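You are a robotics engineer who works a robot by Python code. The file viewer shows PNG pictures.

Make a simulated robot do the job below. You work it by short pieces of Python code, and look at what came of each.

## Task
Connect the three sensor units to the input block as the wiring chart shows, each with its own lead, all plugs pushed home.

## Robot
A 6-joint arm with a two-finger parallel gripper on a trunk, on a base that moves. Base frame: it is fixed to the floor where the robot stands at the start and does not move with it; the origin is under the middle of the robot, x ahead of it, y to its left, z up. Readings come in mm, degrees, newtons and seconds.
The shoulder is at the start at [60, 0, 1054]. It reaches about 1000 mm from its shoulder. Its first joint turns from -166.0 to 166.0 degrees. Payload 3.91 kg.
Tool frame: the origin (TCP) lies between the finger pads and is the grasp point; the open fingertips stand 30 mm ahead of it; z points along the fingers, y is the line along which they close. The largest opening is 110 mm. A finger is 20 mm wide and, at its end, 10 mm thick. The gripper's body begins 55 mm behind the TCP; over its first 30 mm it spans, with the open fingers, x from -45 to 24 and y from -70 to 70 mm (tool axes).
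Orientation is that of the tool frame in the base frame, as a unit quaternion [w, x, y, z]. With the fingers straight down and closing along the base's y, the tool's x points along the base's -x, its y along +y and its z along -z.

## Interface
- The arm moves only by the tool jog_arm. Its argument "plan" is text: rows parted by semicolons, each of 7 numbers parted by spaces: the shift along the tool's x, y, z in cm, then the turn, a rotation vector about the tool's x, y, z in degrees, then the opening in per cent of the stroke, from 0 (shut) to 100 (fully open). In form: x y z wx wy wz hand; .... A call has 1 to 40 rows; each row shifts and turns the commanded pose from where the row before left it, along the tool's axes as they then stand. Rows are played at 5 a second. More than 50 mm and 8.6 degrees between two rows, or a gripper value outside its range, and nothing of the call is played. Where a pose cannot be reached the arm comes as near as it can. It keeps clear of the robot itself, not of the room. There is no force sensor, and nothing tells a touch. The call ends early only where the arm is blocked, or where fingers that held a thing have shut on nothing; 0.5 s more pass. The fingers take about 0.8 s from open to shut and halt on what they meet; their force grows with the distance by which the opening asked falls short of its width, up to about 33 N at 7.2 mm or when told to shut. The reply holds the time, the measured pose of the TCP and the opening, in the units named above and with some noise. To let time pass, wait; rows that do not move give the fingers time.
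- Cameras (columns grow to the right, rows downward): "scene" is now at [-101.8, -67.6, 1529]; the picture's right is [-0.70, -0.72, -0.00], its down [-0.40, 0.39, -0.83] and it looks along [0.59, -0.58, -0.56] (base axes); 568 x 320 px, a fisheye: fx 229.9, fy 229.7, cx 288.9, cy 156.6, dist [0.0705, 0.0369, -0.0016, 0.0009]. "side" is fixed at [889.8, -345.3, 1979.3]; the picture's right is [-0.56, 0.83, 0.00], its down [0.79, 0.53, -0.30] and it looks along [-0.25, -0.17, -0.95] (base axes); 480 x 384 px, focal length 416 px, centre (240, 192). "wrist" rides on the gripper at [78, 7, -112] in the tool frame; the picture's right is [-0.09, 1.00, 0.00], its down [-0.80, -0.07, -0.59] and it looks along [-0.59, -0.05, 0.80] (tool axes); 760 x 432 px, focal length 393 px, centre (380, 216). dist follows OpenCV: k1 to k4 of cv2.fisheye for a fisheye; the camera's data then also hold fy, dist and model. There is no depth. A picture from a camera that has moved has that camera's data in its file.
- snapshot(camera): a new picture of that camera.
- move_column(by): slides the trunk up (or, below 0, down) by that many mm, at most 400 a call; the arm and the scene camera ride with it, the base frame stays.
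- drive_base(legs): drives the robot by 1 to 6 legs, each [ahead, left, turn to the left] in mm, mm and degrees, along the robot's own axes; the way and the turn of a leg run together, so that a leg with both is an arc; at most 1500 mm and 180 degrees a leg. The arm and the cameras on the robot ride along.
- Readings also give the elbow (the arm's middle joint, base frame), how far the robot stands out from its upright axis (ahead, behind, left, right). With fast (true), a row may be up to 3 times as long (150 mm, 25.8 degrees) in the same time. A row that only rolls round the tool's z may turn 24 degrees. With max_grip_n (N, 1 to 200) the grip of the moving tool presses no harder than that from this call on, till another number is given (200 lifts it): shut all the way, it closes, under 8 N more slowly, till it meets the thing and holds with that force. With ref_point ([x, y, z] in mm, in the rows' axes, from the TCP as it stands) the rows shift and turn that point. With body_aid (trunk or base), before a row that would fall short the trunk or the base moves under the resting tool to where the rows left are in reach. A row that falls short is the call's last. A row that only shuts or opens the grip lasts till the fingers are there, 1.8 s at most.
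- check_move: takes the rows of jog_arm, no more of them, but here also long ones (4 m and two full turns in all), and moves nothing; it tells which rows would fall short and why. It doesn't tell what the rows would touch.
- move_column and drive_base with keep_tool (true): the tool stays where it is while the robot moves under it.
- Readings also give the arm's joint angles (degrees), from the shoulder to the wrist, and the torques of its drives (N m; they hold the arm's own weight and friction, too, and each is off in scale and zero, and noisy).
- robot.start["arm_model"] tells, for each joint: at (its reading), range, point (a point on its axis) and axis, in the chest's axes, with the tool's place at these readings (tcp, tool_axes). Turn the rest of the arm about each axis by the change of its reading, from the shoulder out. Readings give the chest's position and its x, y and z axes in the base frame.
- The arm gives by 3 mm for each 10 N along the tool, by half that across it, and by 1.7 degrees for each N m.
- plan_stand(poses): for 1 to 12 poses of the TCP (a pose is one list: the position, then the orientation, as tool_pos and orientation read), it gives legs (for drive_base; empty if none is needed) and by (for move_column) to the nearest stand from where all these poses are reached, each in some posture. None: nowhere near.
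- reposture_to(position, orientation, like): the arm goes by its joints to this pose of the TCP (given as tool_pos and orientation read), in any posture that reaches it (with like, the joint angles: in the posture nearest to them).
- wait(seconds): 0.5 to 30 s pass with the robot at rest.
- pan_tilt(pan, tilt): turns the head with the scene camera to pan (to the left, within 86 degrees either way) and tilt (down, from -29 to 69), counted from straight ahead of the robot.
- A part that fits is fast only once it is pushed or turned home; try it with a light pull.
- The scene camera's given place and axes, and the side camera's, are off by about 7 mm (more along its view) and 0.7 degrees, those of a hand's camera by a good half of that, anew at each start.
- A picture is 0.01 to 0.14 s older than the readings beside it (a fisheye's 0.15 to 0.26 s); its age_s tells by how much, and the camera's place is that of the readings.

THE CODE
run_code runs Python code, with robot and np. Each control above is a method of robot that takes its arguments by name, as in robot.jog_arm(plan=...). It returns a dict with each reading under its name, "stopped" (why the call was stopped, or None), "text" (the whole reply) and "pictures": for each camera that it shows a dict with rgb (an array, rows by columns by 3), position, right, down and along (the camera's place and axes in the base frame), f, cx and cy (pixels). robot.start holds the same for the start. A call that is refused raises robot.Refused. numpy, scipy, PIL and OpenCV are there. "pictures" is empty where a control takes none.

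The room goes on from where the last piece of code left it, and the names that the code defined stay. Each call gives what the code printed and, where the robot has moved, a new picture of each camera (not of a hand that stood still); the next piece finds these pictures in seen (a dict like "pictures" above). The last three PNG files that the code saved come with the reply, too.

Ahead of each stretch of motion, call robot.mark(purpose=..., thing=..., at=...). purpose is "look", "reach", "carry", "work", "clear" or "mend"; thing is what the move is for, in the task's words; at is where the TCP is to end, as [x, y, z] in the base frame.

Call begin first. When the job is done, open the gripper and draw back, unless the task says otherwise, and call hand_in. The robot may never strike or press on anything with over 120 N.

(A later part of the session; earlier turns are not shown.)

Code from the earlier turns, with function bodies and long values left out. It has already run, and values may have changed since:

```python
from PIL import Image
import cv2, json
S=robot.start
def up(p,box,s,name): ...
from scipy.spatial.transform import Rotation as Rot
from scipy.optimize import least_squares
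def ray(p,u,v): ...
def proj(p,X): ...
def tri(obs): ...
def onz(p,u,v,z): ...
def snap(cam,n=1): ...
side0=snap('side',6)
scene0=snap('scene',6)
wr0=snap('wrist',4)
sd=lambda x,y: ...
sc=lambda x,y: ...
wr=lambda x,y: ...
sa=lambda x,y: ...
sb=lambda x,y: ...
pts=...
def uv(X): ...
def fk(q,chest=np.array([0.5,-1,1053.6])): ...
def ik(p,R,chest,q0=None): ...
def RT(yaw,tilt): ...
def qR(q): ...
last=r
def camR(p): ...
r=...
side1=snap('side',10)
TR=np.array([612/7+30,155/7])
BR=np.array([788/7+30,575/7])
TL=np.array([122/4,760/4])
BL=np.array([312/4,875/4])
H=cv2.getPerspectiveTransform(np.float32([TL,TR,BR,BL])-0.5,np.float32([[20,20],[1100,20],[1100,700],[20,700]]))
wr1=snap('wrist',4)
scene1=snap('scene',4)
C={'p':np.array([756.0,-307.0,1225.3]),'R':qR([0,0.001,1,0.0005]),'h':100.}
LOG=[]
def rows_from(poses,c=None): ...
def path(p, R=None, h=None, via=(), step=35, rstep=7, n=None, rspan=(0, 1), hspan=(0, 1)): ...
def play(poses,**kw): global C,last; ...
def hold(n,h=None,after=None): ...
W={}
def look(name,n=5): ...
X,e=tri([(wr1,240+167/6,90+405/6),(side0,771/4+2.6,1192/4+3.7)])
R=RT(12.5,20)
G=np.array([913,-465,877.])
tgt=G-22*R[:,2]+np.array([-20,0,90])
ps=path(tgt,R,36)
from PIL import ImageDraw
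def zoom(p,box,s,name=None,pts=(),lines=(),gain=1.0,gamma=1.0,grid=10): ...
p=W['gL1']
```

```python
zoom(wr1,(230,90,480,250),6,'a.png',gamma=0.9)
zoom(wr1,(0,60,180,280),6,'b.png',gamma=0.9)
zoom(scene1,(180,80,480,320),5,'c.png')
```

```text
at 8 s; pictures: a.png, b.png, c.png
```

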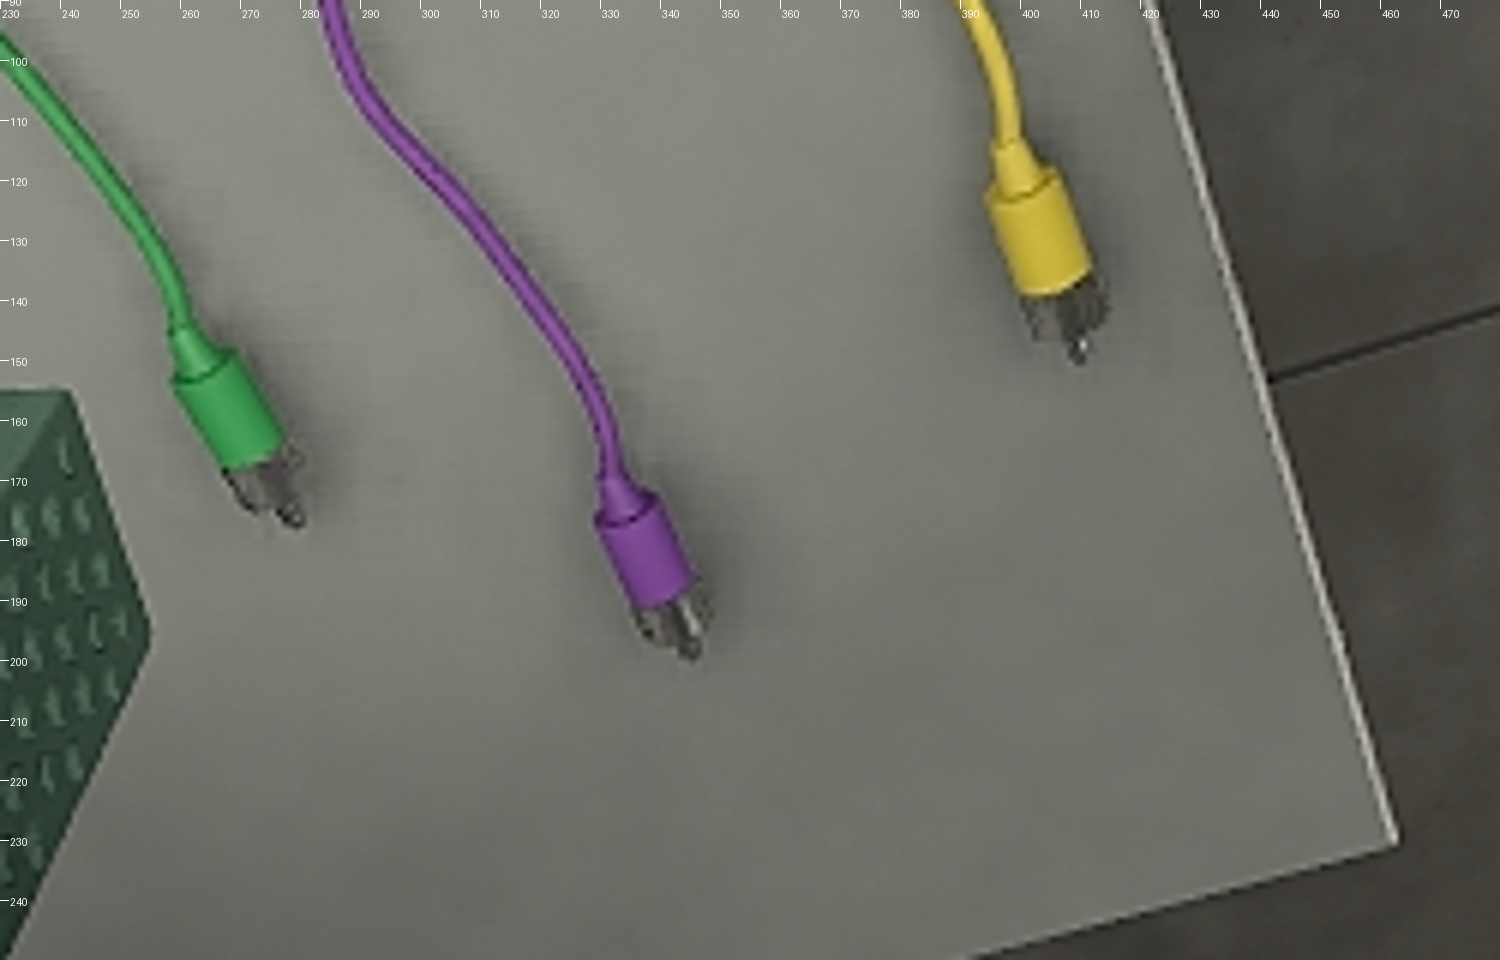

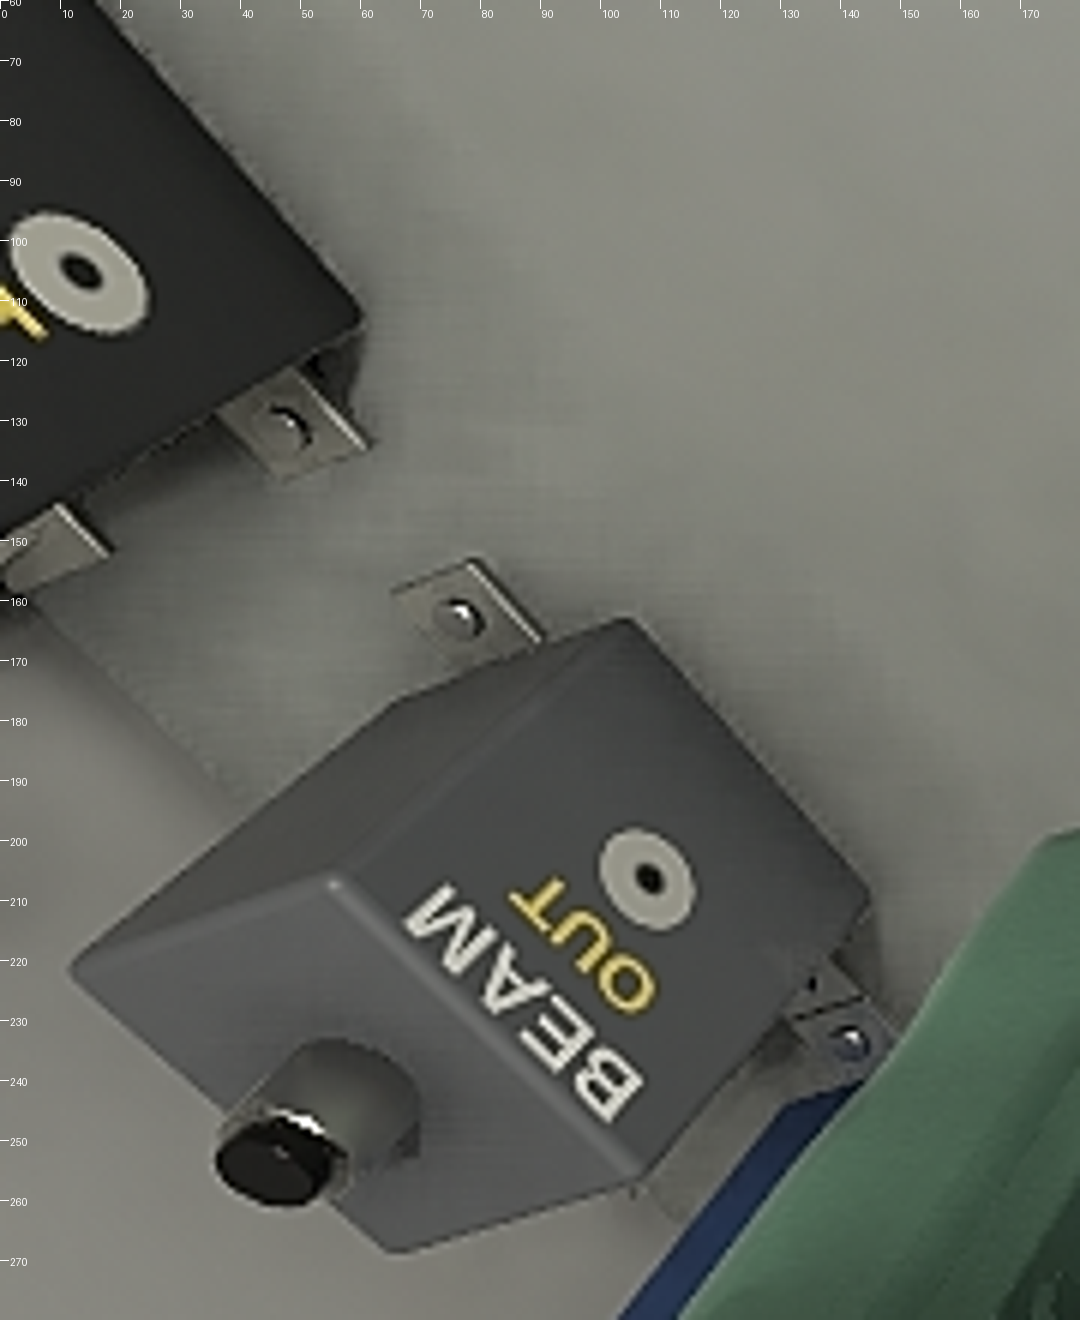

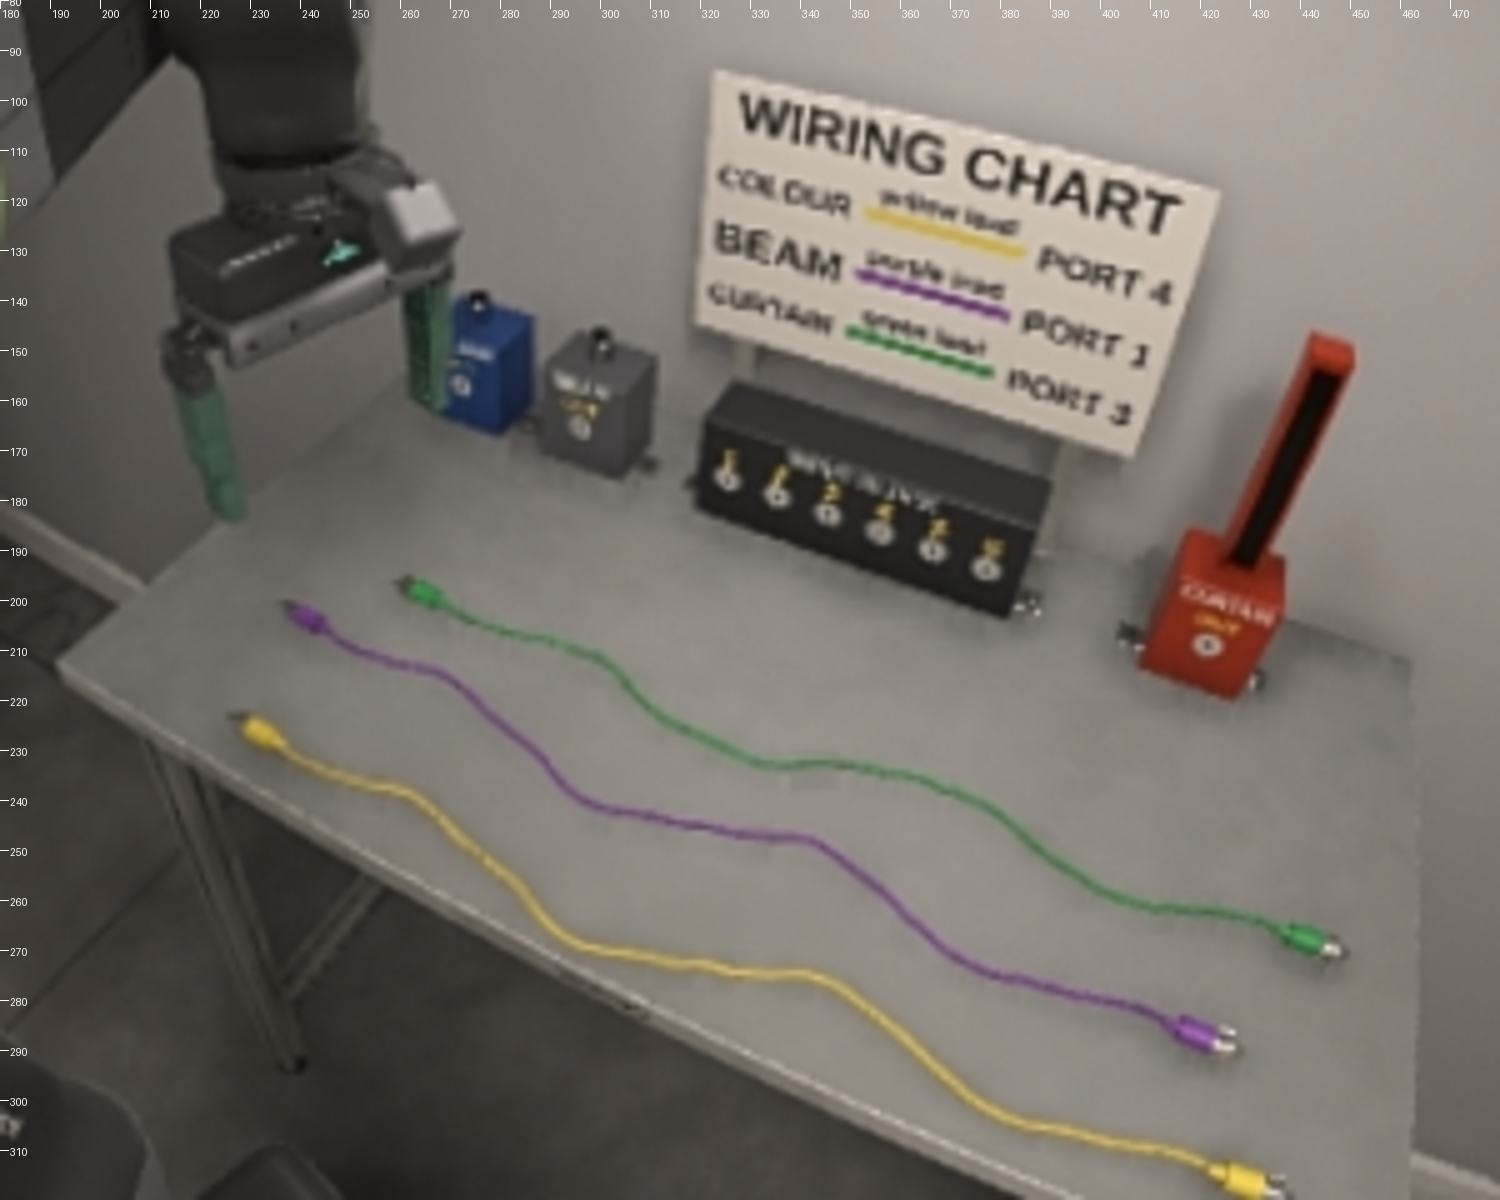

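```python
def ortho(M):
    u,s,vt=np.linalg.svd(M);return u@vt
wr0['r']={k:v for k,v in S.items() if k not in('pictures','arm_model')};W['w0']=wr0
def mount():
    Rs=[];ts=[]
    for k,p in W.items():
        R=qR(p['r']['orientation']);Rs.append(R.T@camR(p));ts.append(R.T@(p['position']-p['r']['tool_pos']))
    return ortho(np.mean(Rs,0)),np.mean(ts,0),np.array(ts)
RM,TM,ts=mount();print(ts);TM=np.array([78.2,7,-112.])
VIEW={'side':(side0,'side'),'sc0':(scene0,'scene'),'sc1':(scene1,'scene')}
OBS={}
def add(name,view,u,v,sig=0.6): OBS[(name,view)]=(u,v,sig)
vn={id(side0):'side',id(scene0):'sc0',id(wr0):'w0'}
for k,o in pts.items():
    if k=='purpleR tip': continue
    for p,u,v in o: add(k,vn[id(p)],u,v,0.8)
for k,(x,y) in {'purpleR body':(1195,1035),'greenR body':(1305,940),'yellowR body':(1245,1182),'greenL body':(422,591),'purpleL body':(306,617),'yellowL body':(259,730),'table corner BR':(1412,660),'port6':(986,567),'port5':(932,549),'port4':(880,530),'port3':(828,513),'port2':(777,494),'port1':(727,478),'beam':(580,427),'colour':(461,386),'curtain':(1207,645),'block FR bottom':(1008,619),'chart TR':(1222,191),'chart BR':(1133,459),'red FL bottom':(1137,667),'table corner FL':(57,660)}.items():
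    add(k,'sc1',180+x/5,80+y/5,0.7)
for k,o in {'port3':sa(847,1241),'port2':sa(803,1346),'port1':sb(648,172),'beam':sb(514,483),'colour':sb(385,785),'blue FRb':sb(459,690),'screw blue':sb(409,630),'beam FLb':sb(502,586),'beam FRb':sb(579,410)}.items(): add(k,'side',o[1],o[2],0.8)
for k,(u,v) in {'greenL body':(230+229/6,90+405/6),'purpleL body':(230+646/6,90+548/6),'yellowL body':(230+1039/6,90+232/6),'table corner FL':(230+1395/6,90+844/6),'port1':(80/6,60+273/6),'beam':(647.5/6,60+879/6),'screw blue':(851/6,60+1043/6),'beam FLb':(873/6,60+897/6),'beam FRb':(630/6,60+616/6),'gL tip':(230+293/6,90+517/6),'yL tip':(230+1079/6,90+354/6)}.items(): add(k,'w1',u,v)
for k,(u,v) in {'greenL body':(300+405/7,413/7),'yellowL body':(590+550/6,303/6),'purpleL body':(300+1250/7,902/7),'table corner FL':(590+123/6,1325/6),'colour':(521/5,80+843/5),'screw blue':(146/5,80+410/5),'beam FLb':(174/5,80+182/5),'blue FRb':(443/5,80+427/5),'gL tip':(300+463/7,718/7),'yL tip':(590+397/6,569/6)}.items(): add(k,'gL1',u,v,0.8)
FING=[((1,1),109.8,538,130.2),((-1,1),109.8,530.8,175.6),((1,-1),109.8,241.5,155),((-1,-1),109.8,255.3,196.7),((1,-1),39.1,333.2,146.8),((1,1),39.1,440.4,137.7),((-1,1),39.1,440,184),((-1,-1),39.1,341,189.5)]
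def moved(p,d,fs=0):
    R=camR(p);q=dict(p);R2=R@Rot.from_rotvec(np.radians(d[3:6])).as_matrix()
    q['position']=p['position']+R@d[:3];q['right'],q['down'],q['along']=R2.T;q['f']=p['f']*(1+fs);return q
TC0={'position':TM,'right':RM[:,0],'down':RM[:,1],'along':RM[:,2],'f':393.4,'cx':380.,'cy':216.}
PT={};CAL={}
def BA(verbose=True):
    global PT,CAL,TC
    views=dict(VIEW);views.update({k:(p,'wrist') for k,p in W.items() if any(v==k for _,v in OBS)})
    vk=list(views);names=[n for n in sorted({n for n,_ in OBS}) if sum(m==n for m,_ in OBS)>1]
    X0=[tri([(views[v][0],*OBS[(m,v)][:2]) for m,v in OBS if m==n])[0] for n in names]
    byv={v:[(names.index(m),)+OBS[(m,w)] for m,w in OBS if w==v and m in names] for v in vk}
    byv={v:np.array(a) for v,a in byv.items()}
    def un(x):
        M={'wrist':x[:6],'side':x[6:12],'scene':x[12:18]};ex=x[18:22];D=x[22:22+6*len(vk)].reshape(-1,6);X=x[22+6*len(vk):].reshape(-1,3)
        cams={v:moved(views[v][0],M[views[v][1]]+D[i],ex[0] if views[v][1]=='wrist' else 0) for i,v in enumerate(vk)}
        return M,ex,D,X,cams
    def f(x):
        M,ex,D,X,cams=un(x);r=[M['wrist']/[3,3,4,.4,.4,.4],M['side']/[6,6,10,.7,.7,.7],M['scene']/[6,6,10,.7,.7,.7],ex/[0.005,1,.5,.5],(D/[.8,.8,.8,.12,.12,.12]).ravel()]
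        for v in vk:
            a=byv[v]
            if len(a): r.append(((proj(cams[v],X[a[:,0].astype(int)])-a[:,1:3])/a[:,3:4]).ravel())
        tc=moved(TC0,M['wrist'],ex[0])
        for (sx,sy),w,u,v in FING: r.append((proj(tc,[sx*(10+ex[2]),sy*(w/2+ex[3]),30+ex[1]])-[u,v])/[0.6,0.6 if sx>0 else 1.5])
        for grp in (['port1','port2','port3','port4','port5','port6'],[n for n in names if n.endswith('body')],[n for n in names if n.startswith('table corner')]):
            z=np.array([X[names.index(n)][2] for n in grp]);r.append((z-z.mean())/0.3)
        return np.concatenate(r)
    s=least_squares(f,np.r_[np.zeros(22+6*len(vk)),np.ravel(X0)],loss='soft_l1',f_scale=2,x_scale='jac')
    M,ex,D,X,cams=un(s.x);PT=dict(zip(names,X));CAL={'M':M,'ex':ex,'cams':cams};TC=moved(TC0,M['wrist'],ex[0])
    sdv=np.sqrt(np.diag(np.linalg.inv(s.jac.T@s.jac)))
    if verbose:
        print('rms',np.sqrt(np.mean(s.fun**2)),M,ex*[100,1,1,1],'sd',sdv[:6]);print(dict(zip(vk,D)))
        for i,n in enumerate(names): print(n,X[i],uv(X[i]),sdv[22+6*len(vk):].reshape(-1,3)[i],{v:np.round(proj(cams[v],X[i])-OBS[(m,v)][:2],1).tolist() for m,v in OBS if m==n})
        print([np.round(proj(TC,[sx*(10+ex[2]),sy*(w/2+ex[3]),30+ex[1]])-[u,v],1).tolist() for (sx,sy),w,u,v in FING])
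BA()
def cw(p): return moved(p,CAL['M']['wrist'],CAL['ex'][0])
```

```text
[[  78.42    7.77 -112.08]
 [  76.9     5.07 -111.06]
 [  78.1     6.22 -110.89]]
rms 0.35033010981781343 {'wrist': array([-2.53, -2.03,  8.02, -0.2 , -0.29,  0.08]), 'side': array([ 0.73, -0.34,  4.35, -0.48,  0.16,  0.53]), 'scene': array([ 5.51, -1.49,  2.94, -0.3 ,  0.5 ,  0.27])} [ 0.22 -0.54 -0.31  0.39] sd [0.54 0.87 1.21 0.21 0.18 0.12]
{'side': array([ 0.01, -0.01,  0.03, -0.01,  0.  ,  0.01]), 'sc0': array([ 0.14,  0.05,  0.  , -0.03,  0.04,  0.01]), 'sc1': array([-0.06, -0.08,  0.02,  0.02, -0.03, -0.  ]), 'w1': array([-0.02,  0.31,  0.27, -0.07,  0.04,  0.01]), 'gL1': array([ 0.29, -0.11, -0.18,  0.04,  0.01, -0.04]), 'w0': array([-0.13, -0.05, -0.07, -0.01, -0.06,  0.04])}
beam [ 945.64 -688.15  906.38] [732.29 911.88 906.38] [2.28 2.91 3.47] {'sc1': [0.0, -0.1], 'side': [-0.0, -0.1], 'w1': [0.0, 0.0]}
beam FLb [ 987.15 -680.17  856.71] [774.45 915.06 856.71] [2.42 2.53 2.89] {'side': [-0.0, 0.0], 'w1': [0.4, -0.0], 'gL1': [-0.3, 0.1]}
beam FRb [ 906.23 -699.91  857.34] [691.18 912.91 857.34] [2.24 3.34 4.24] {'side': [-0.0, -0.3], 'w1': [0.1, 0.0]}
block BR top [ 569.42 -852.04  960.78] [326.28 971.47 960.78] [2.25 3.08 2.84] {'side': [-0.0, -0.1], 'sc0': [0.1, -0.2], 'w0': [0.1, -0.0]}
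block FR bottom [ 553.71 -787.49  859.8 ] [328.02 905.06 859.8 ] [2.28 3.1  3.29] {'side': [0.1, -0.1], 'sc0': [-0.1, 0.8], 'w0': [-0.3, 0.2], 'sc1': [-0.5, 0.2]}
block FR top [ 554.96 -788.28  959.46] [329.03 906.15 959.46] [2.25 2.85 2.8 ] {'side': [0.2, 0.7], 'sc0': [-0.3, -0.1], 'w0': [-0.3, -0.1]}
blue FRb [1032.6  -667.02  858.24] [821.76 914.27 858.24] [2.77 2.37 2.85] {'side': [0.1, 0.3], 'gL1': [-0.1, -0.0]}
chart BR [ 522.81 -900.16  982.31] [ 268.69 1005.7   982.31] [2.5  3.84 4.02] {'side': [0.1, 0.2], 'sc0': [0.4, -0.1], 'sc1': [0.0, -0.1]}
chart TR [ 523.39 -899.88 1223.7 ] [ 269.31 1005.58 1223.7 ] [2.49 3.62 3.28] {'side': [0.1, -0.2], 'sc0': [-0.0, 0.7], 'sc1': [-0.2, -0.3]}
colour [1072.12 -656.04  907.09] [862.77 914.03 907.09] [2.71 2.08 2.34] {'sc1': [-0.0, -0.3], 'side': [-0.1, -0.3], 'gL1': [0.1, -0.0]}
curtain [ 400.65 -825.27  905.96] [170.41 901.42 905.96] [2.59 3.76 4.12] {'side': [-0.1, 0.2], 'sc0': [-0.1, -0.1], 'sc1': [0.3, 0.0]}
gL tip [ 943.57 -466.6   867.77] [788.35 697.52 867.77] [2.08 1.05 2.61] {'w1': [-0.1, 0.3], 'gL1': [0.1, -0.2]}
greenL body [ 915.3  -474.12  865.94] [759.09 697.38 865.94] [1.43 1.02 1.78] {'side': [-0.1, 0.2], 'sc0': [0.1, 0.1], 'sc1': [0.4, 0.5], 'w1': [-0.0, 0.3], 'gL1': [0.1, -0.2]}
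greenR body [ 243.07 -652.67  865.93] [ 63.56 693.56 865.93] [1.96 2.26 1.79] {'side': [0.0, 0.1], 'sc0': [0.9, -0.1], 'w0': [0.2, 0.1], 'sc1': [0.2, -0.1]}
port1 [ 804.6  -723.31  906.48] [586.97 908.86 906.48] [1.52 2.38 2.43] {'sc1': [-0.0, 0.1], 'side': [0.2, -0.3], 'w1': [0.0, 0.1]}
port2 [ 759.76 -735.73  906.49] [540.44 909.09 906.49] [2.34 2.77 2.44] {'sc1': [0.1, 0.2], 'side': [-0.1, 0.1]}
port3 [ 715.75 -747.01  906.48] [495.01 908.45 906.48] [2.35 2.82 2.44] {'sc1': [-0.1, -0.1], 'side': [0.1, -0.1]}
port4 [ 671.2  -757.77  906.48] [449.2  907.16 906.48] [2.32 2.79 2.44] {'side': [-0.0, -0.3], 'sc0': [-0.2, -0.1], 'sc1': [-0.2, 0.1]}
port5 [ 626.26 -768.33  906.48] [403.07 905.57 906.48] [2.33 2.85 2.44] {'side': [-0.0, -0.2], 'sc0': [-0.3, -0.2], 'sc1': [-0.1, 0.1]}
port6 [ 580.86 -779.93  906.5 ] [356.21 904.87 906.5 ] [2.19 2.69 2.43] {'side': [-0.2, 0.1], 'sc0': [-0.0, -0.0], 'w0': [0.0, -0.1], 'sc1': [0.1, 0.2]}
purpleL body [ 959.69 -388.54  865.9 ] [824.36 626.42 865.9 ] [1.6  1.16 1.78] {'side': [0.0, -0.1], 'sc0': [-0.3, -0.2], 'sc1': [0.2, 0.1], 'w1': [-0.1, -0.1], 'gL1': [0.1, 0.2]}
purpleR body [ 281.24 -540.29  865.93] [129.85 595.1  865.93] [1.86 1.83 1.79] {'side': [0.0, 0.3], 'sc0': [0.3, 0.0], 'w0': [0.0, -0.1], 'sc1': [-0.0, -0.2]}
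red FL bottom [ 441.18 -816.24  859.38] [211.9  903.32 859.38] [2.22 3.4  3.3 ] {'side': [-0.1, 0.2], 'sc0': [-0.3, -0.3], 'w0': [0.1, -0.1], 'sc1': [0.5, 0.0]}
screw blue [1024.21 -699.85  865.31] [805.06 943.76 865.31] [2.5  2.52 2.71] {'side': [-0.2, 0.3], 'w1': [-0.2, -0.4], 'gL1': [0.1, 0.2]}
table corner BR [ 241.64 -996.85  856.61] [ -28.   1025.34  856.61] [3.1  4.28 2.37] {'side': [-0.0, -0.1], 'sc0': [0.2, 0.4], 'sc1': [-0.3, -0.1]}
table corner FL [1071.81 -213.13  856.62] [978.52 486.52 856.62] [2.18 1.94 2.34] {'sc1': [-0.4, -0.6], 'w1': [-0.1, 0.3], 'gL1': [0.1, -0.6]}
table corner FR [ 103.16 -456.44  856.58] [-20.04 467.52 856.58] [3.22 3.09 2.37] {'side': [0.1, -0.7], 'sc0': [-0.6, -0.3]}
yL tip [ 919.7  -287.13  866.45] [812.34 518.08 866.45] [1.5  1.47 2.  ] {'w1': [-0.0, 0.1], 'gL1': [0.0, -0.1]}
yellowL body [ 890.3  -294.02  865.91] [782.15 517.02 865.91] [1.35 1.36 1.76] {'side': [0.1, -0.2], 'sc0': [0.1, -0.3], 'sc1': [0.0, 0.1], 'w1': [0.0, -0.4], 'gL1': [-0.0, 0.3]}
yellowR body [ 216.95 -472.15  865.94] [ 85.66 512.5  865.94] [2.55 2.55 1.79] {'side': [-0.1, 0.4], 'sc0': [0.6, 0.2], 'sc1': [-0.2, 0.1]}
[[-0.1, -0.2], [-0.1, 0.2], [-0.3, -0.4], [0.2, 0.1], [0.1, 0.2], [-0.2, 0.4], [0.3, -1.3], [0.1, 0.8]]
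at 8 s; pictures: none, as the robot has not moved
```

```python
from scipy.ndimage import map_coordinates,gaussian_filter
from scipy.spatial import ConvexHull
a=np.radians(14.12);U=np.array([np.cos(a),np.sin(a),0]);V=np.array([U[1],-U[0],0]);YAW=14.12-90
def circ(c,d,r,n=72):
    d=d/np.linalg.norm(d);e=np.cross(d,[0.01,0.02,1.]);e/=np.linalg.norm(e);g=np.cross(e,d);t=np.linspace(0,2*np.pi,n+1)
    return c+r*(np.cos(t)[:,None]*e+np.sin(t)[:,None]*g)
def hull(cam,c,d,s0,s1,r0,r1=None):
    q=proj(cam,np.r_[circ(c+s0*d,d,r0)[:-1],circ(c+s1*d,d,r0 if r1 is None else r1)[:-1]]);h=ConvexHull(q);return q[np.r_[h.vertices,h.vertices[0]]],h.equations
def sdist(eq,P): return (P@eq[:,:2].T+eq[:,2]).max(1)
def colness(p,col):
    a=p['rgb'].astype(float);r,g,b=a[...,0],a[...,1],a[...,2]
    return {'g':g-(r+b)/2,'y':(r+g)/2-b,'p':(r+b)/2-g}[col]
def samp(I,P): return map_coordinates(I,[P[...,1]-.5,P[...,0]-.5],order=1,mode='nearest')
def edges(I,poly,keep,rng=3.0,sp=1.0):
    s=np.r_[0,np.cumsum(np.linalg.norm(np.diff(poly,axis=0),axis=1))];t=np.arange(0,s[-1],sp)
    at=lambda t:np.stack([np.interp(t%s[-1],s,poly[:,k]) for k in range(2)],1)
    P=at(t);T=at(t+.7)-at(t-.7);N=np.stack([T[:,1],-T[:,0]],1);N/=np.linalg.norm(N,axis=1)[:,None]
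    if ((P-P.mean(0))*N).sum()<0:N=-N
    o=np.linspace(-rng,rng,int(rng*8)+1);out=[]
    for q,n,k in zip(P,N,keep(P)):
        if not k: continue
        v=samp(I,q+o[:,None]*n);g=-np.gradient(gaussian_filter(v,2.0));i=np.argmax(g)
        if i<2 or i>len(o)-3 or g[i]<0.5: continue
        w=np.clip(g-0.6*g[i],0,None)*(abs(o-o[i])<1.6);out.append(q+n*(w@o)/w.sum())
    return np.array(out)
DIM={'r':8.3,'L':26.}
def dirv(yaw,pit=0): y,q=np.radians([yaw,pit]);return np.array([np.cos(y)*np.cos(q),np.sin(y)*np.cos(q),np.sin(q)])
def fit_table(cam,col,c0,yaw0,free=(),z=866.):
    P={'x':c0[0],'y':c0[1],'yaw':yaw0,'z':z,'pit':0.,**DIM};ks=['x','y','yaw']+list(free);I=colness(cam,col)
    def H(P): return hull(cam,np.array([P['x'],P['y'],P['z']]),dirv(P['yaw'],P['pit']),-P['L']/2,P['L']/2,P['r'])
    for rng in (8,5,3,2.5):
        c=np.array([P['x'],P['y'],P['z']]);d=dirv(P['yaw']);eq=hull(cam,c,d,-P['L']/2-14,-P['L']/2,4,5.5)[1]
        E=edges(I,H(P)[0],lambda Q:sdist(eq,Q)>3,rng)
        s=least_squares(lambda x:sdist(H({**P,**dict(zip(ks,x))})[1],E),[P[k] for k in ks],loss='soft_l1',f_scale=.4,diff_step=None)
        P.update(zip(ks,s.x))
    P['rms']=np.sqrt(np.mean(s.fun**2));P['c']=np.array([P['x'],P['y'],P['z']]);return P,E,H(P)[0]
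def show(P): print({k:round(float(v),2) for k,v in P.items() if k!='c'})
cam=CAL['cams']['gL1'];ims=[]
for col,n in (('g','greenL body'),('y','yellowL body')):
    P,E,h=fit_table(cam,col,PT[n],14,free=('r','L'));show(P);u,v=proj(cam,P['c']).astype(int)
    zoom(cam,(u-45,v-50,u+45,v+55),9,col+'.png',lines=[h],gamma=.8)
cam=CAL['cams']['w1']
for col,n in (('g','greenL body'),('y','yellowL body'),('p','purpleL body')):
    P,E,h=fit_table(cam,col,PT[n],14,free=('r','L'));show(P)
cam=CAL['cams']['w0']
P,E,h=fit_table(cam,'p',PT['purpleR body'],-166,free=('r','L'));show(P);u,v=proj(cam,P['c']).astype(int);d=dirv(P['yaw'])
zoom(cam,(u-35,v-38,u+30,v+30),14,'a.png',lines=[h],pts=[proj(cam,P['c']+d*s) for s in (20,25,30,35,40)],gamma=.8)
```

```text
{'x': 915.29, 'y': -474.21, 'yaw': 14.63, 'z': 866.0, 'pit': 0.0, 'r': 8.04, 'L': 21.19, 'rms': 0.1}
{'x': 890.47, 'y': -294.11, 'yaw': 14.34, 'z': 866.0, 'pit': 0.0, 'r': 8.09, 'L': 21.13, 'rms': 0.09}
{'x': 917.32, 'y': -474.06, 'yaw': 14.45, 'z': 866.0, 'pit': 0.0, 'r': 7.54, 'L': 18.17, 'rms': 0.11}
{'x': 894.27, 'y': -293.18, 'yaw': 14.54, 'z': 866.0, 'pit': 0.0, 'r': 7.78, 'L': 13.49, 'rms': 0.08}
{'x': 927.8, 'y': -395.51, 'yaw': 12.33, 'z': 866.0, 'pit': 0.0, 'r': 4.7, 'L': 90.92, 'rms': 1.18}
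{'x': 295.79, 'y': -534.98, 'yaw': -161.39, 'z': 866.0, 'pit': 0.0, 'r': 7.24, 'L': 52.8, 'rms': 0.92}
at 8 s; pictures: g.png, y.png, a.png
```

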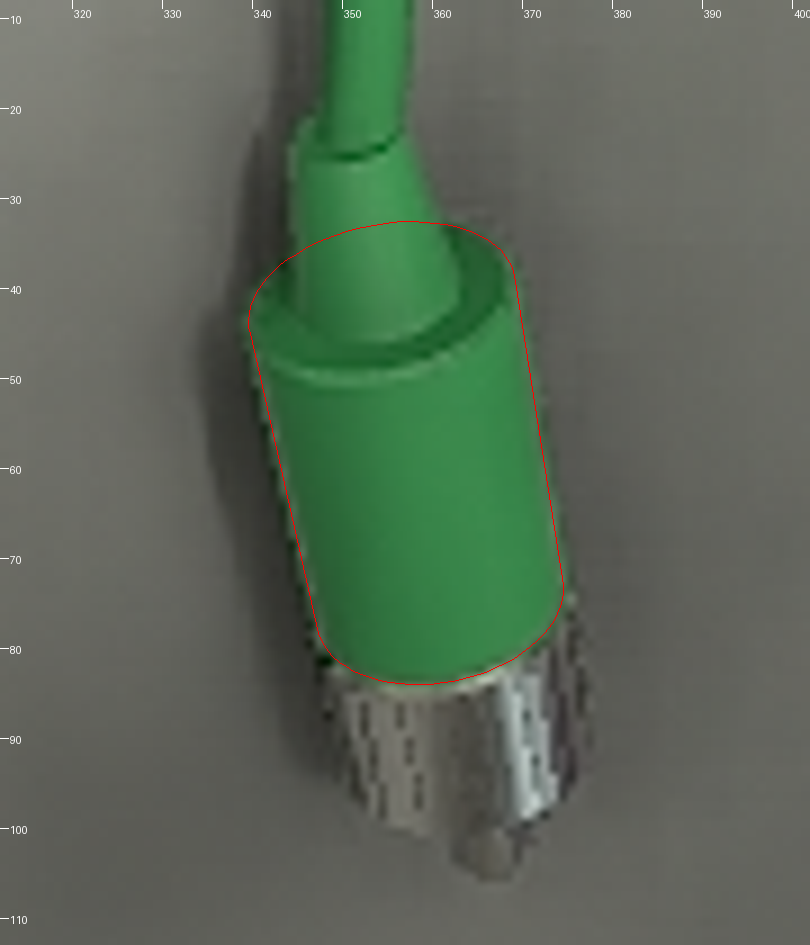

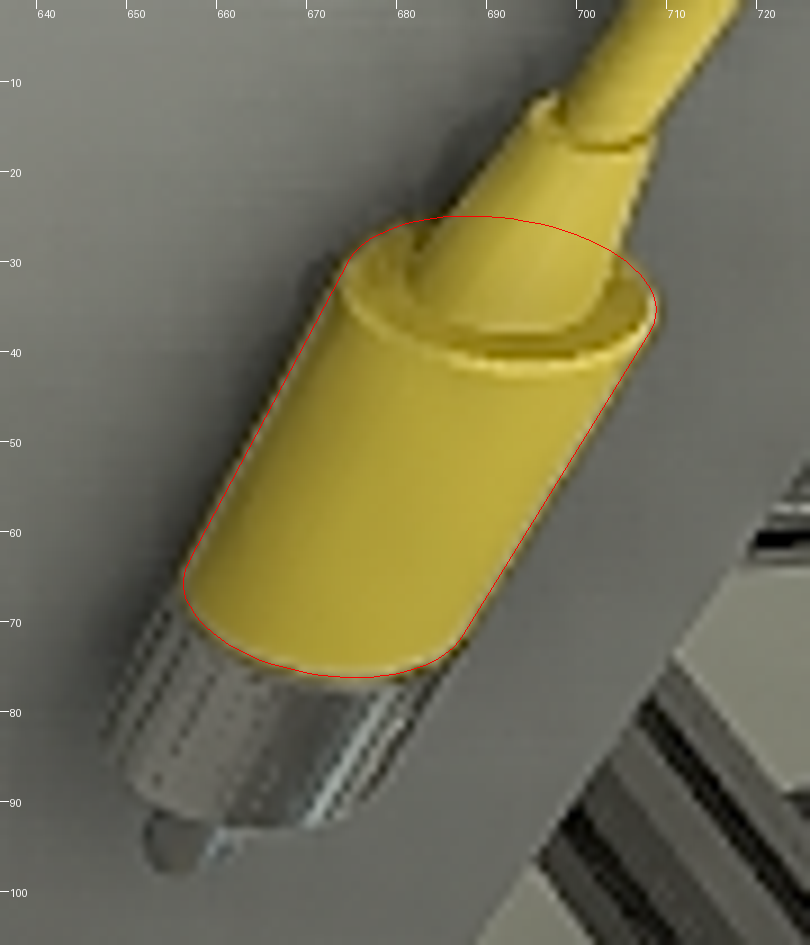

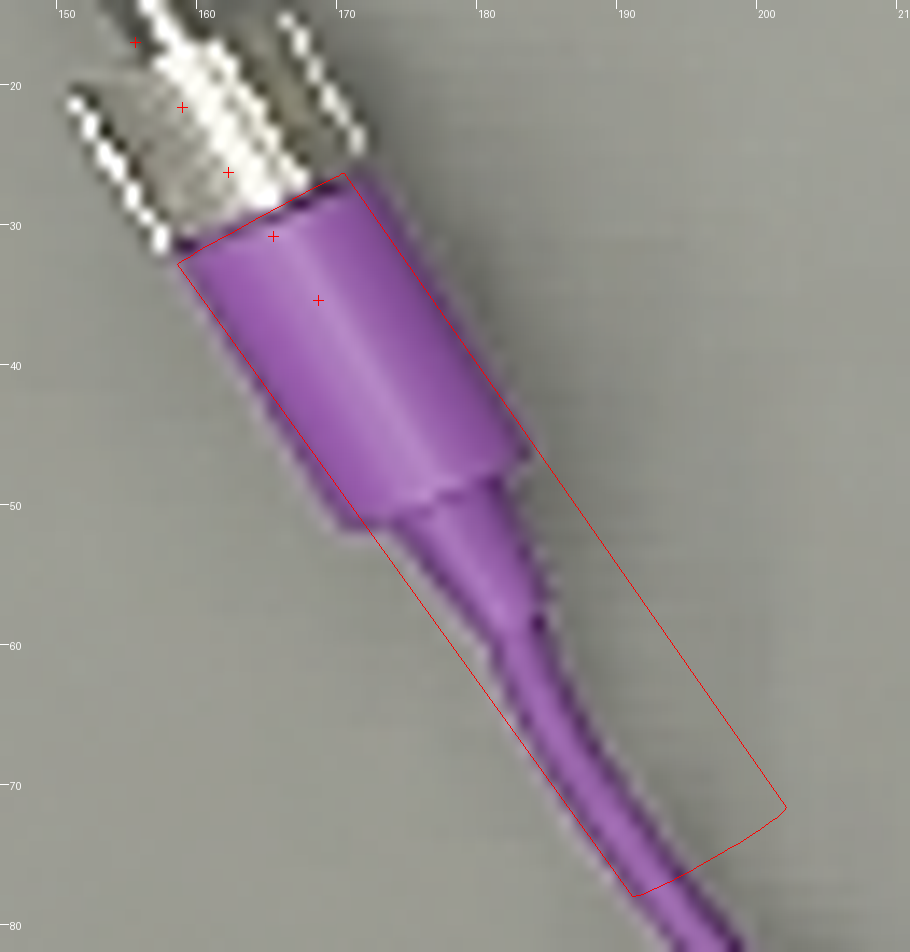

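```python
DIM={'r':8.05,'L':21.2};TILT=16
def toolpose(cam):
    R=ortho(camR(cam))@camR(TC).T;return cam['position']-R@TC['position'],R
print(TC['position'])
for k in ('w1','gL1'):
    pe,Re=toolpose(CAL['cams'][k]);c=W[k]['C'];print(k,pe-c['p'],np.degrees(Rot.from_matrix(Re@c['R'].T).as_rotvec()))
P,E,h=fit_table(CAL['cams']['gL1'],'g',PT['greenL body'],14);show(P)
R=RT(P['yaw'],TILT);G=P['c']+2*dirv(P['yaw'])-25.3*R[:,2]
off=pe-C['p']
ps=path(G-off+[0,0,4],R,via=[G-off+[0,0,45]],step=22,rspan=(0,.7))
play(ps);p=look('gL2')
cam=cw(p);P2,E,h=fit_table(cam,'g',P['c'],14);show(P2);P3,E,h=fit_table(cam,'g',P['c'],14,free=('r','L'));show(P3)
pe,Re=toolpose(cam);print(pe,pe-C['p'],np.degrees(Rot.from_matrix(Re@C['R'].T).as_rotvec()),Re.T@(P2['c']-pe))
zoom(cam,(290,90,490,260),7,'a.png',lines=[h],gamma=.8)
```

```text
[  75.29    4.21 -104.35]
w1 [-0.18  0.11 -0.32] [ 0.06 -0.02  0.  ]
gL1 [0.5  0.58 0.36] [0.03 0.47 0.04]
{'x': 915.28, 'y': -474.21, 'yaw': 14.62, 'z': 866.0, 'pit': 0.0, 'r': 8.05, 'L': 21.2, 'rms': 0.1}
stopped None | t 9.9 pos [909.1, -474.2, 894.9] err uvz [-0.39 -2.    0.94] rot err [ 0.03  0.12 -0.11] open 39.1 
 q [51.0, 53.2, 0.0, 70.4, 18.7, 51.1, -76.8] tq [0.37, -27.25, -0.08, -6.97, -0.69, -0.12, 0.05] chest [481.1, -3.0, 1052.8]
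{'x': 913.68, 'y': -473.36, 'yaw': 14.43, 'z': 866.0, 'pit': 0.0, 'r': 8.05, 'L': 21.2, 'rms': 0.21}
{'x': 913.72, 'y': -473.35, 'yaw': 14.46, 'z': 866.0, 'pit': 0.0, 'r': 8.11, 'L': 20.85, 'rms': 0.16}
[ 908.11 -474.95  893.35] [-1.86  1.1  -0.61] [-0.    0.19 -0.08] [ 1.88  0.11 27.89]
at 10 s; pictures: scene, wrist, side, a.png
```

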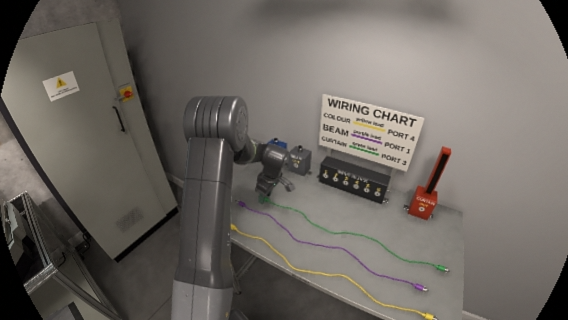

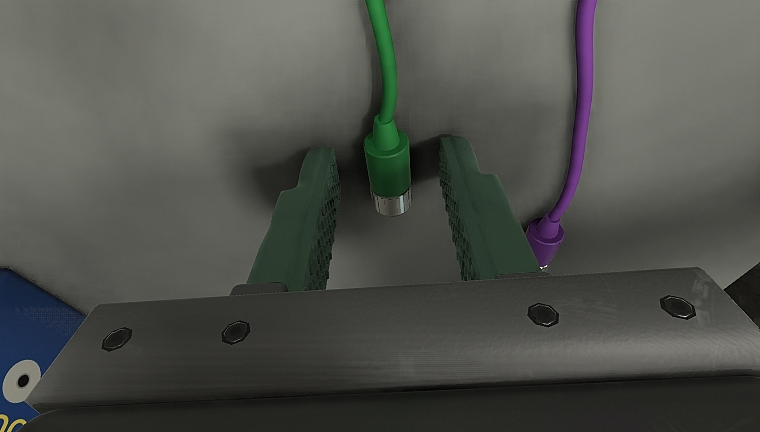

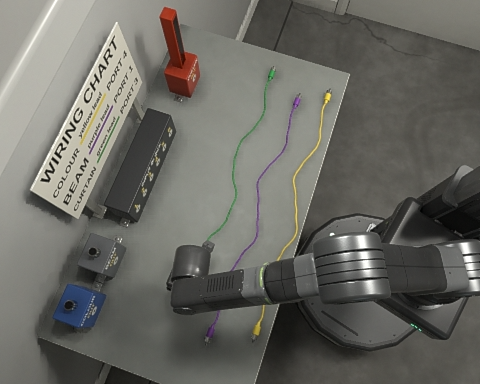

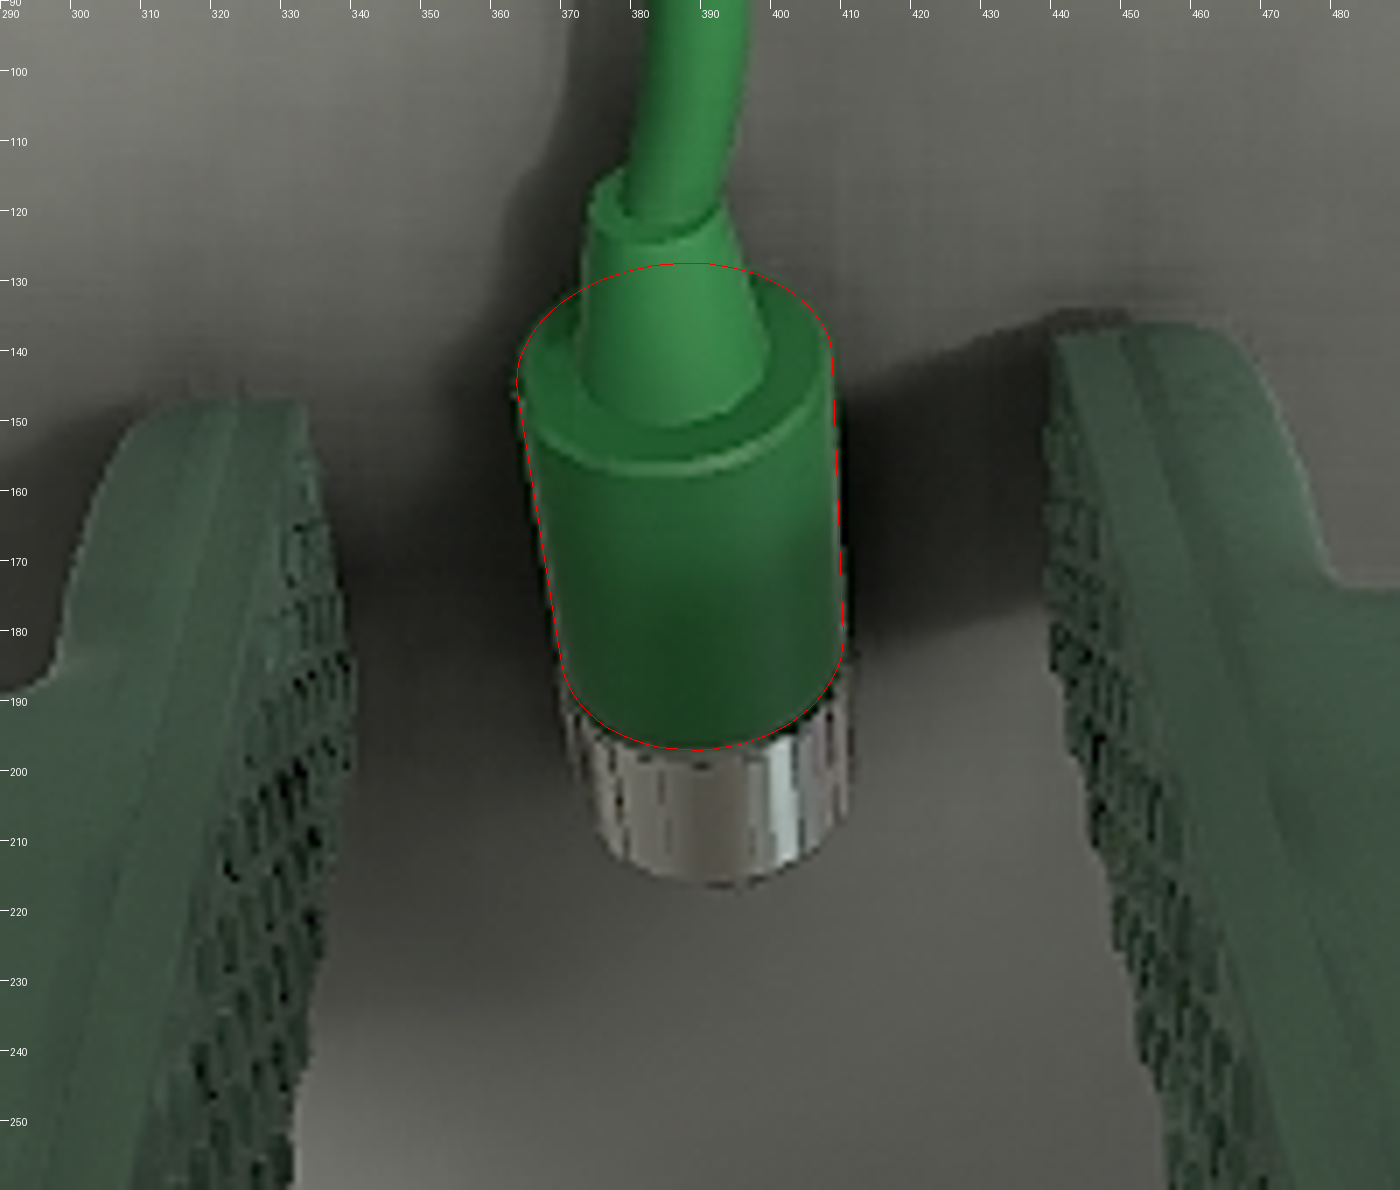

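```python
q=C['p']+[0,0,-1.5]+0.7*dirv(14.5)
play([(q,C['R'],C['h']),(q,C['R'],0)]);p=look('gL3')
def tcam(p): return {**TC,'rgb':p['rgb']}
cam=cw(p);pe,Re=toolpose(cam);print(pe,pe-C['p'],np.degrees(Rot.from_matrix(Re@C['R'].T).as_rotvec()))
zoom(cam,(320,100,460,240),9,'a.png',lines=[h],gamma=.7)
```

```text
stopped None | t 10.8 pos [909.5, -473.0, 893.3] err uvz [-0.41 -3.06  0.84] rot err [ 0.15  0.13 -0.09] open 15.2 
 q [50.9, 53.3, 0.0, 70.4, 18.6, 51.1, -76.7] tq [0.4, -27.13, 0.06, -7.13, -0.69, -0.05, 0.1] chest [481.1, -2.9, 1052.8]
[ 909.94 -474.29  892.79] [-0.71  1.57  0.33] [ 0.04  0.23 -0.03]
at 11 s; pictures: scene, wrist, side, a.png
```

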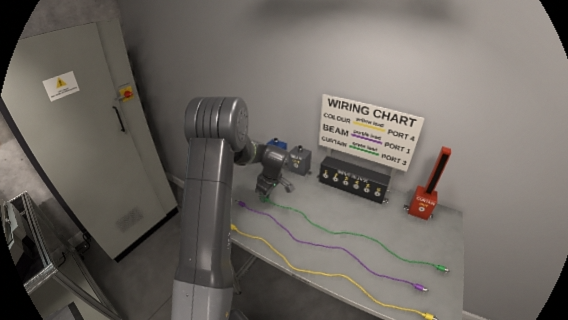

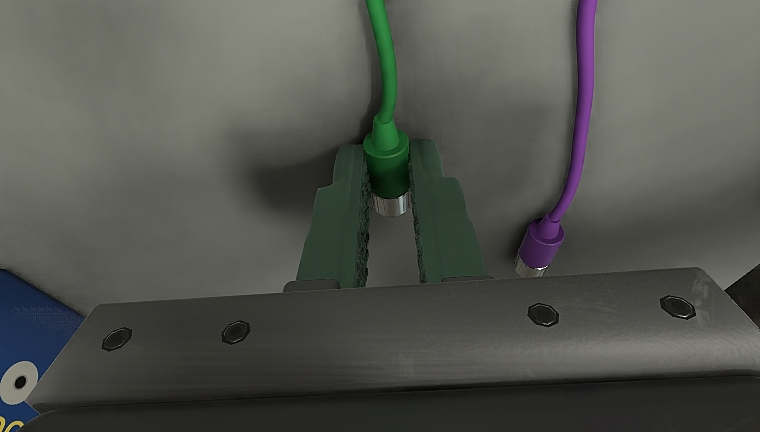

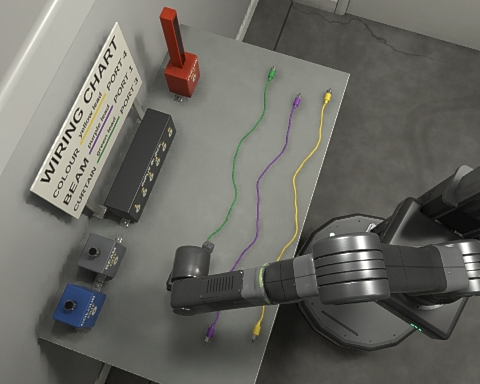

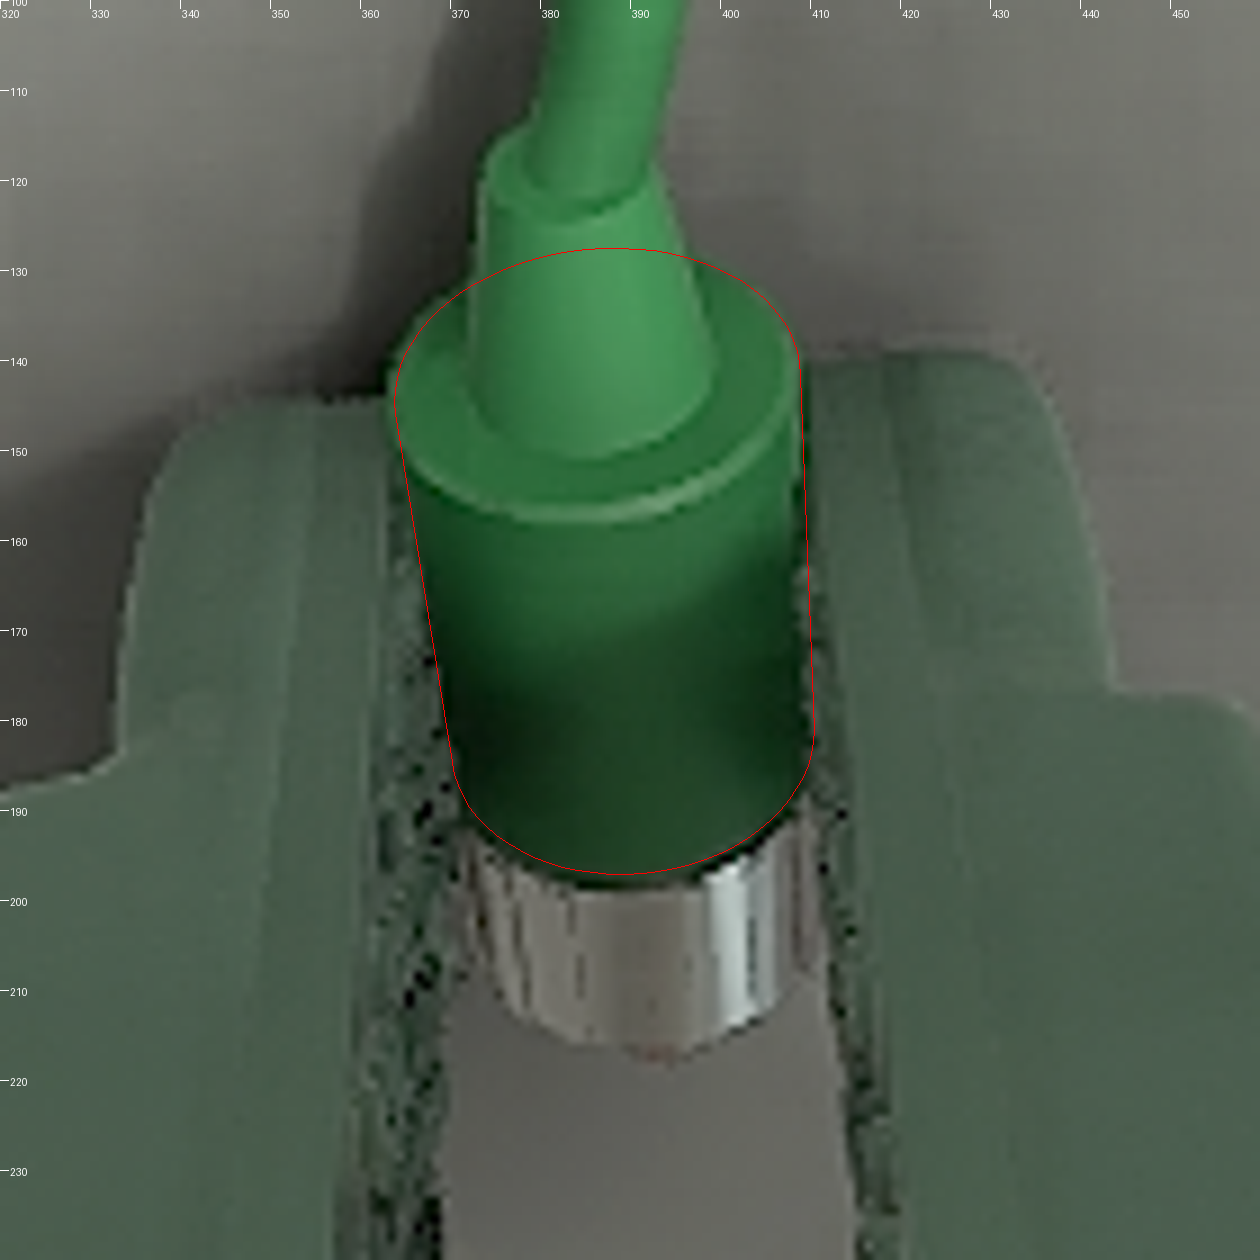

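```python
RI=RT(YAW,TILT);cT=np.array([2.2,0,26.])
tgt=PT['port3']-75*V-RI@cT-np.array([-0.5,1.5,0.3])
robot.mark(purpose="carry",thing="green lead's plug to port 3",at=list(tgt+40*V))
ps=path(tgt,RI,via=[C['p']+[0,0,80],tgt-50*V+[0,0,20]],rspan=(0.08,0.95),step=30,rstep=7)
print(len(ps),robot.check_move(plan=rows_from(ps)[0])['text'])
play(ps);p=look('p3a')
cam=cw(p);pe,Re=toolpose(cam);print(pe,pe-C['p'],np.degrees(Rot.from_matrix(Re@C['R'].T).as_rotvec()))
zoom(cam,(320,100,460,300),7,'a.png',lines=[h],gamma=.7,pts=[proj(cam,PT['port3'])])
```

```text
17 every row is in reach
stopped None | t 14.7 pos [695.4, -669.7, 932.2] err uvz [-0.99 -1.47  0.42] rot err [ 0.02  0.07 -0.18] open 15.2 
 q [70.8, 55.4, 0.0, 61.7, -2.1, 46.9, 6.3] tq [0.19, -29.35, -0.05, -7.78, -1.05, -0.35, 0.03] chest [479.9, -3.0, 1054.4]
[ 695.83 -669.62  931.32] [-0.89  1.26 -0.46] [ 0.06  0.19 -0.19]
at 15 s; pictures: scene, wrist, side, a.png
```

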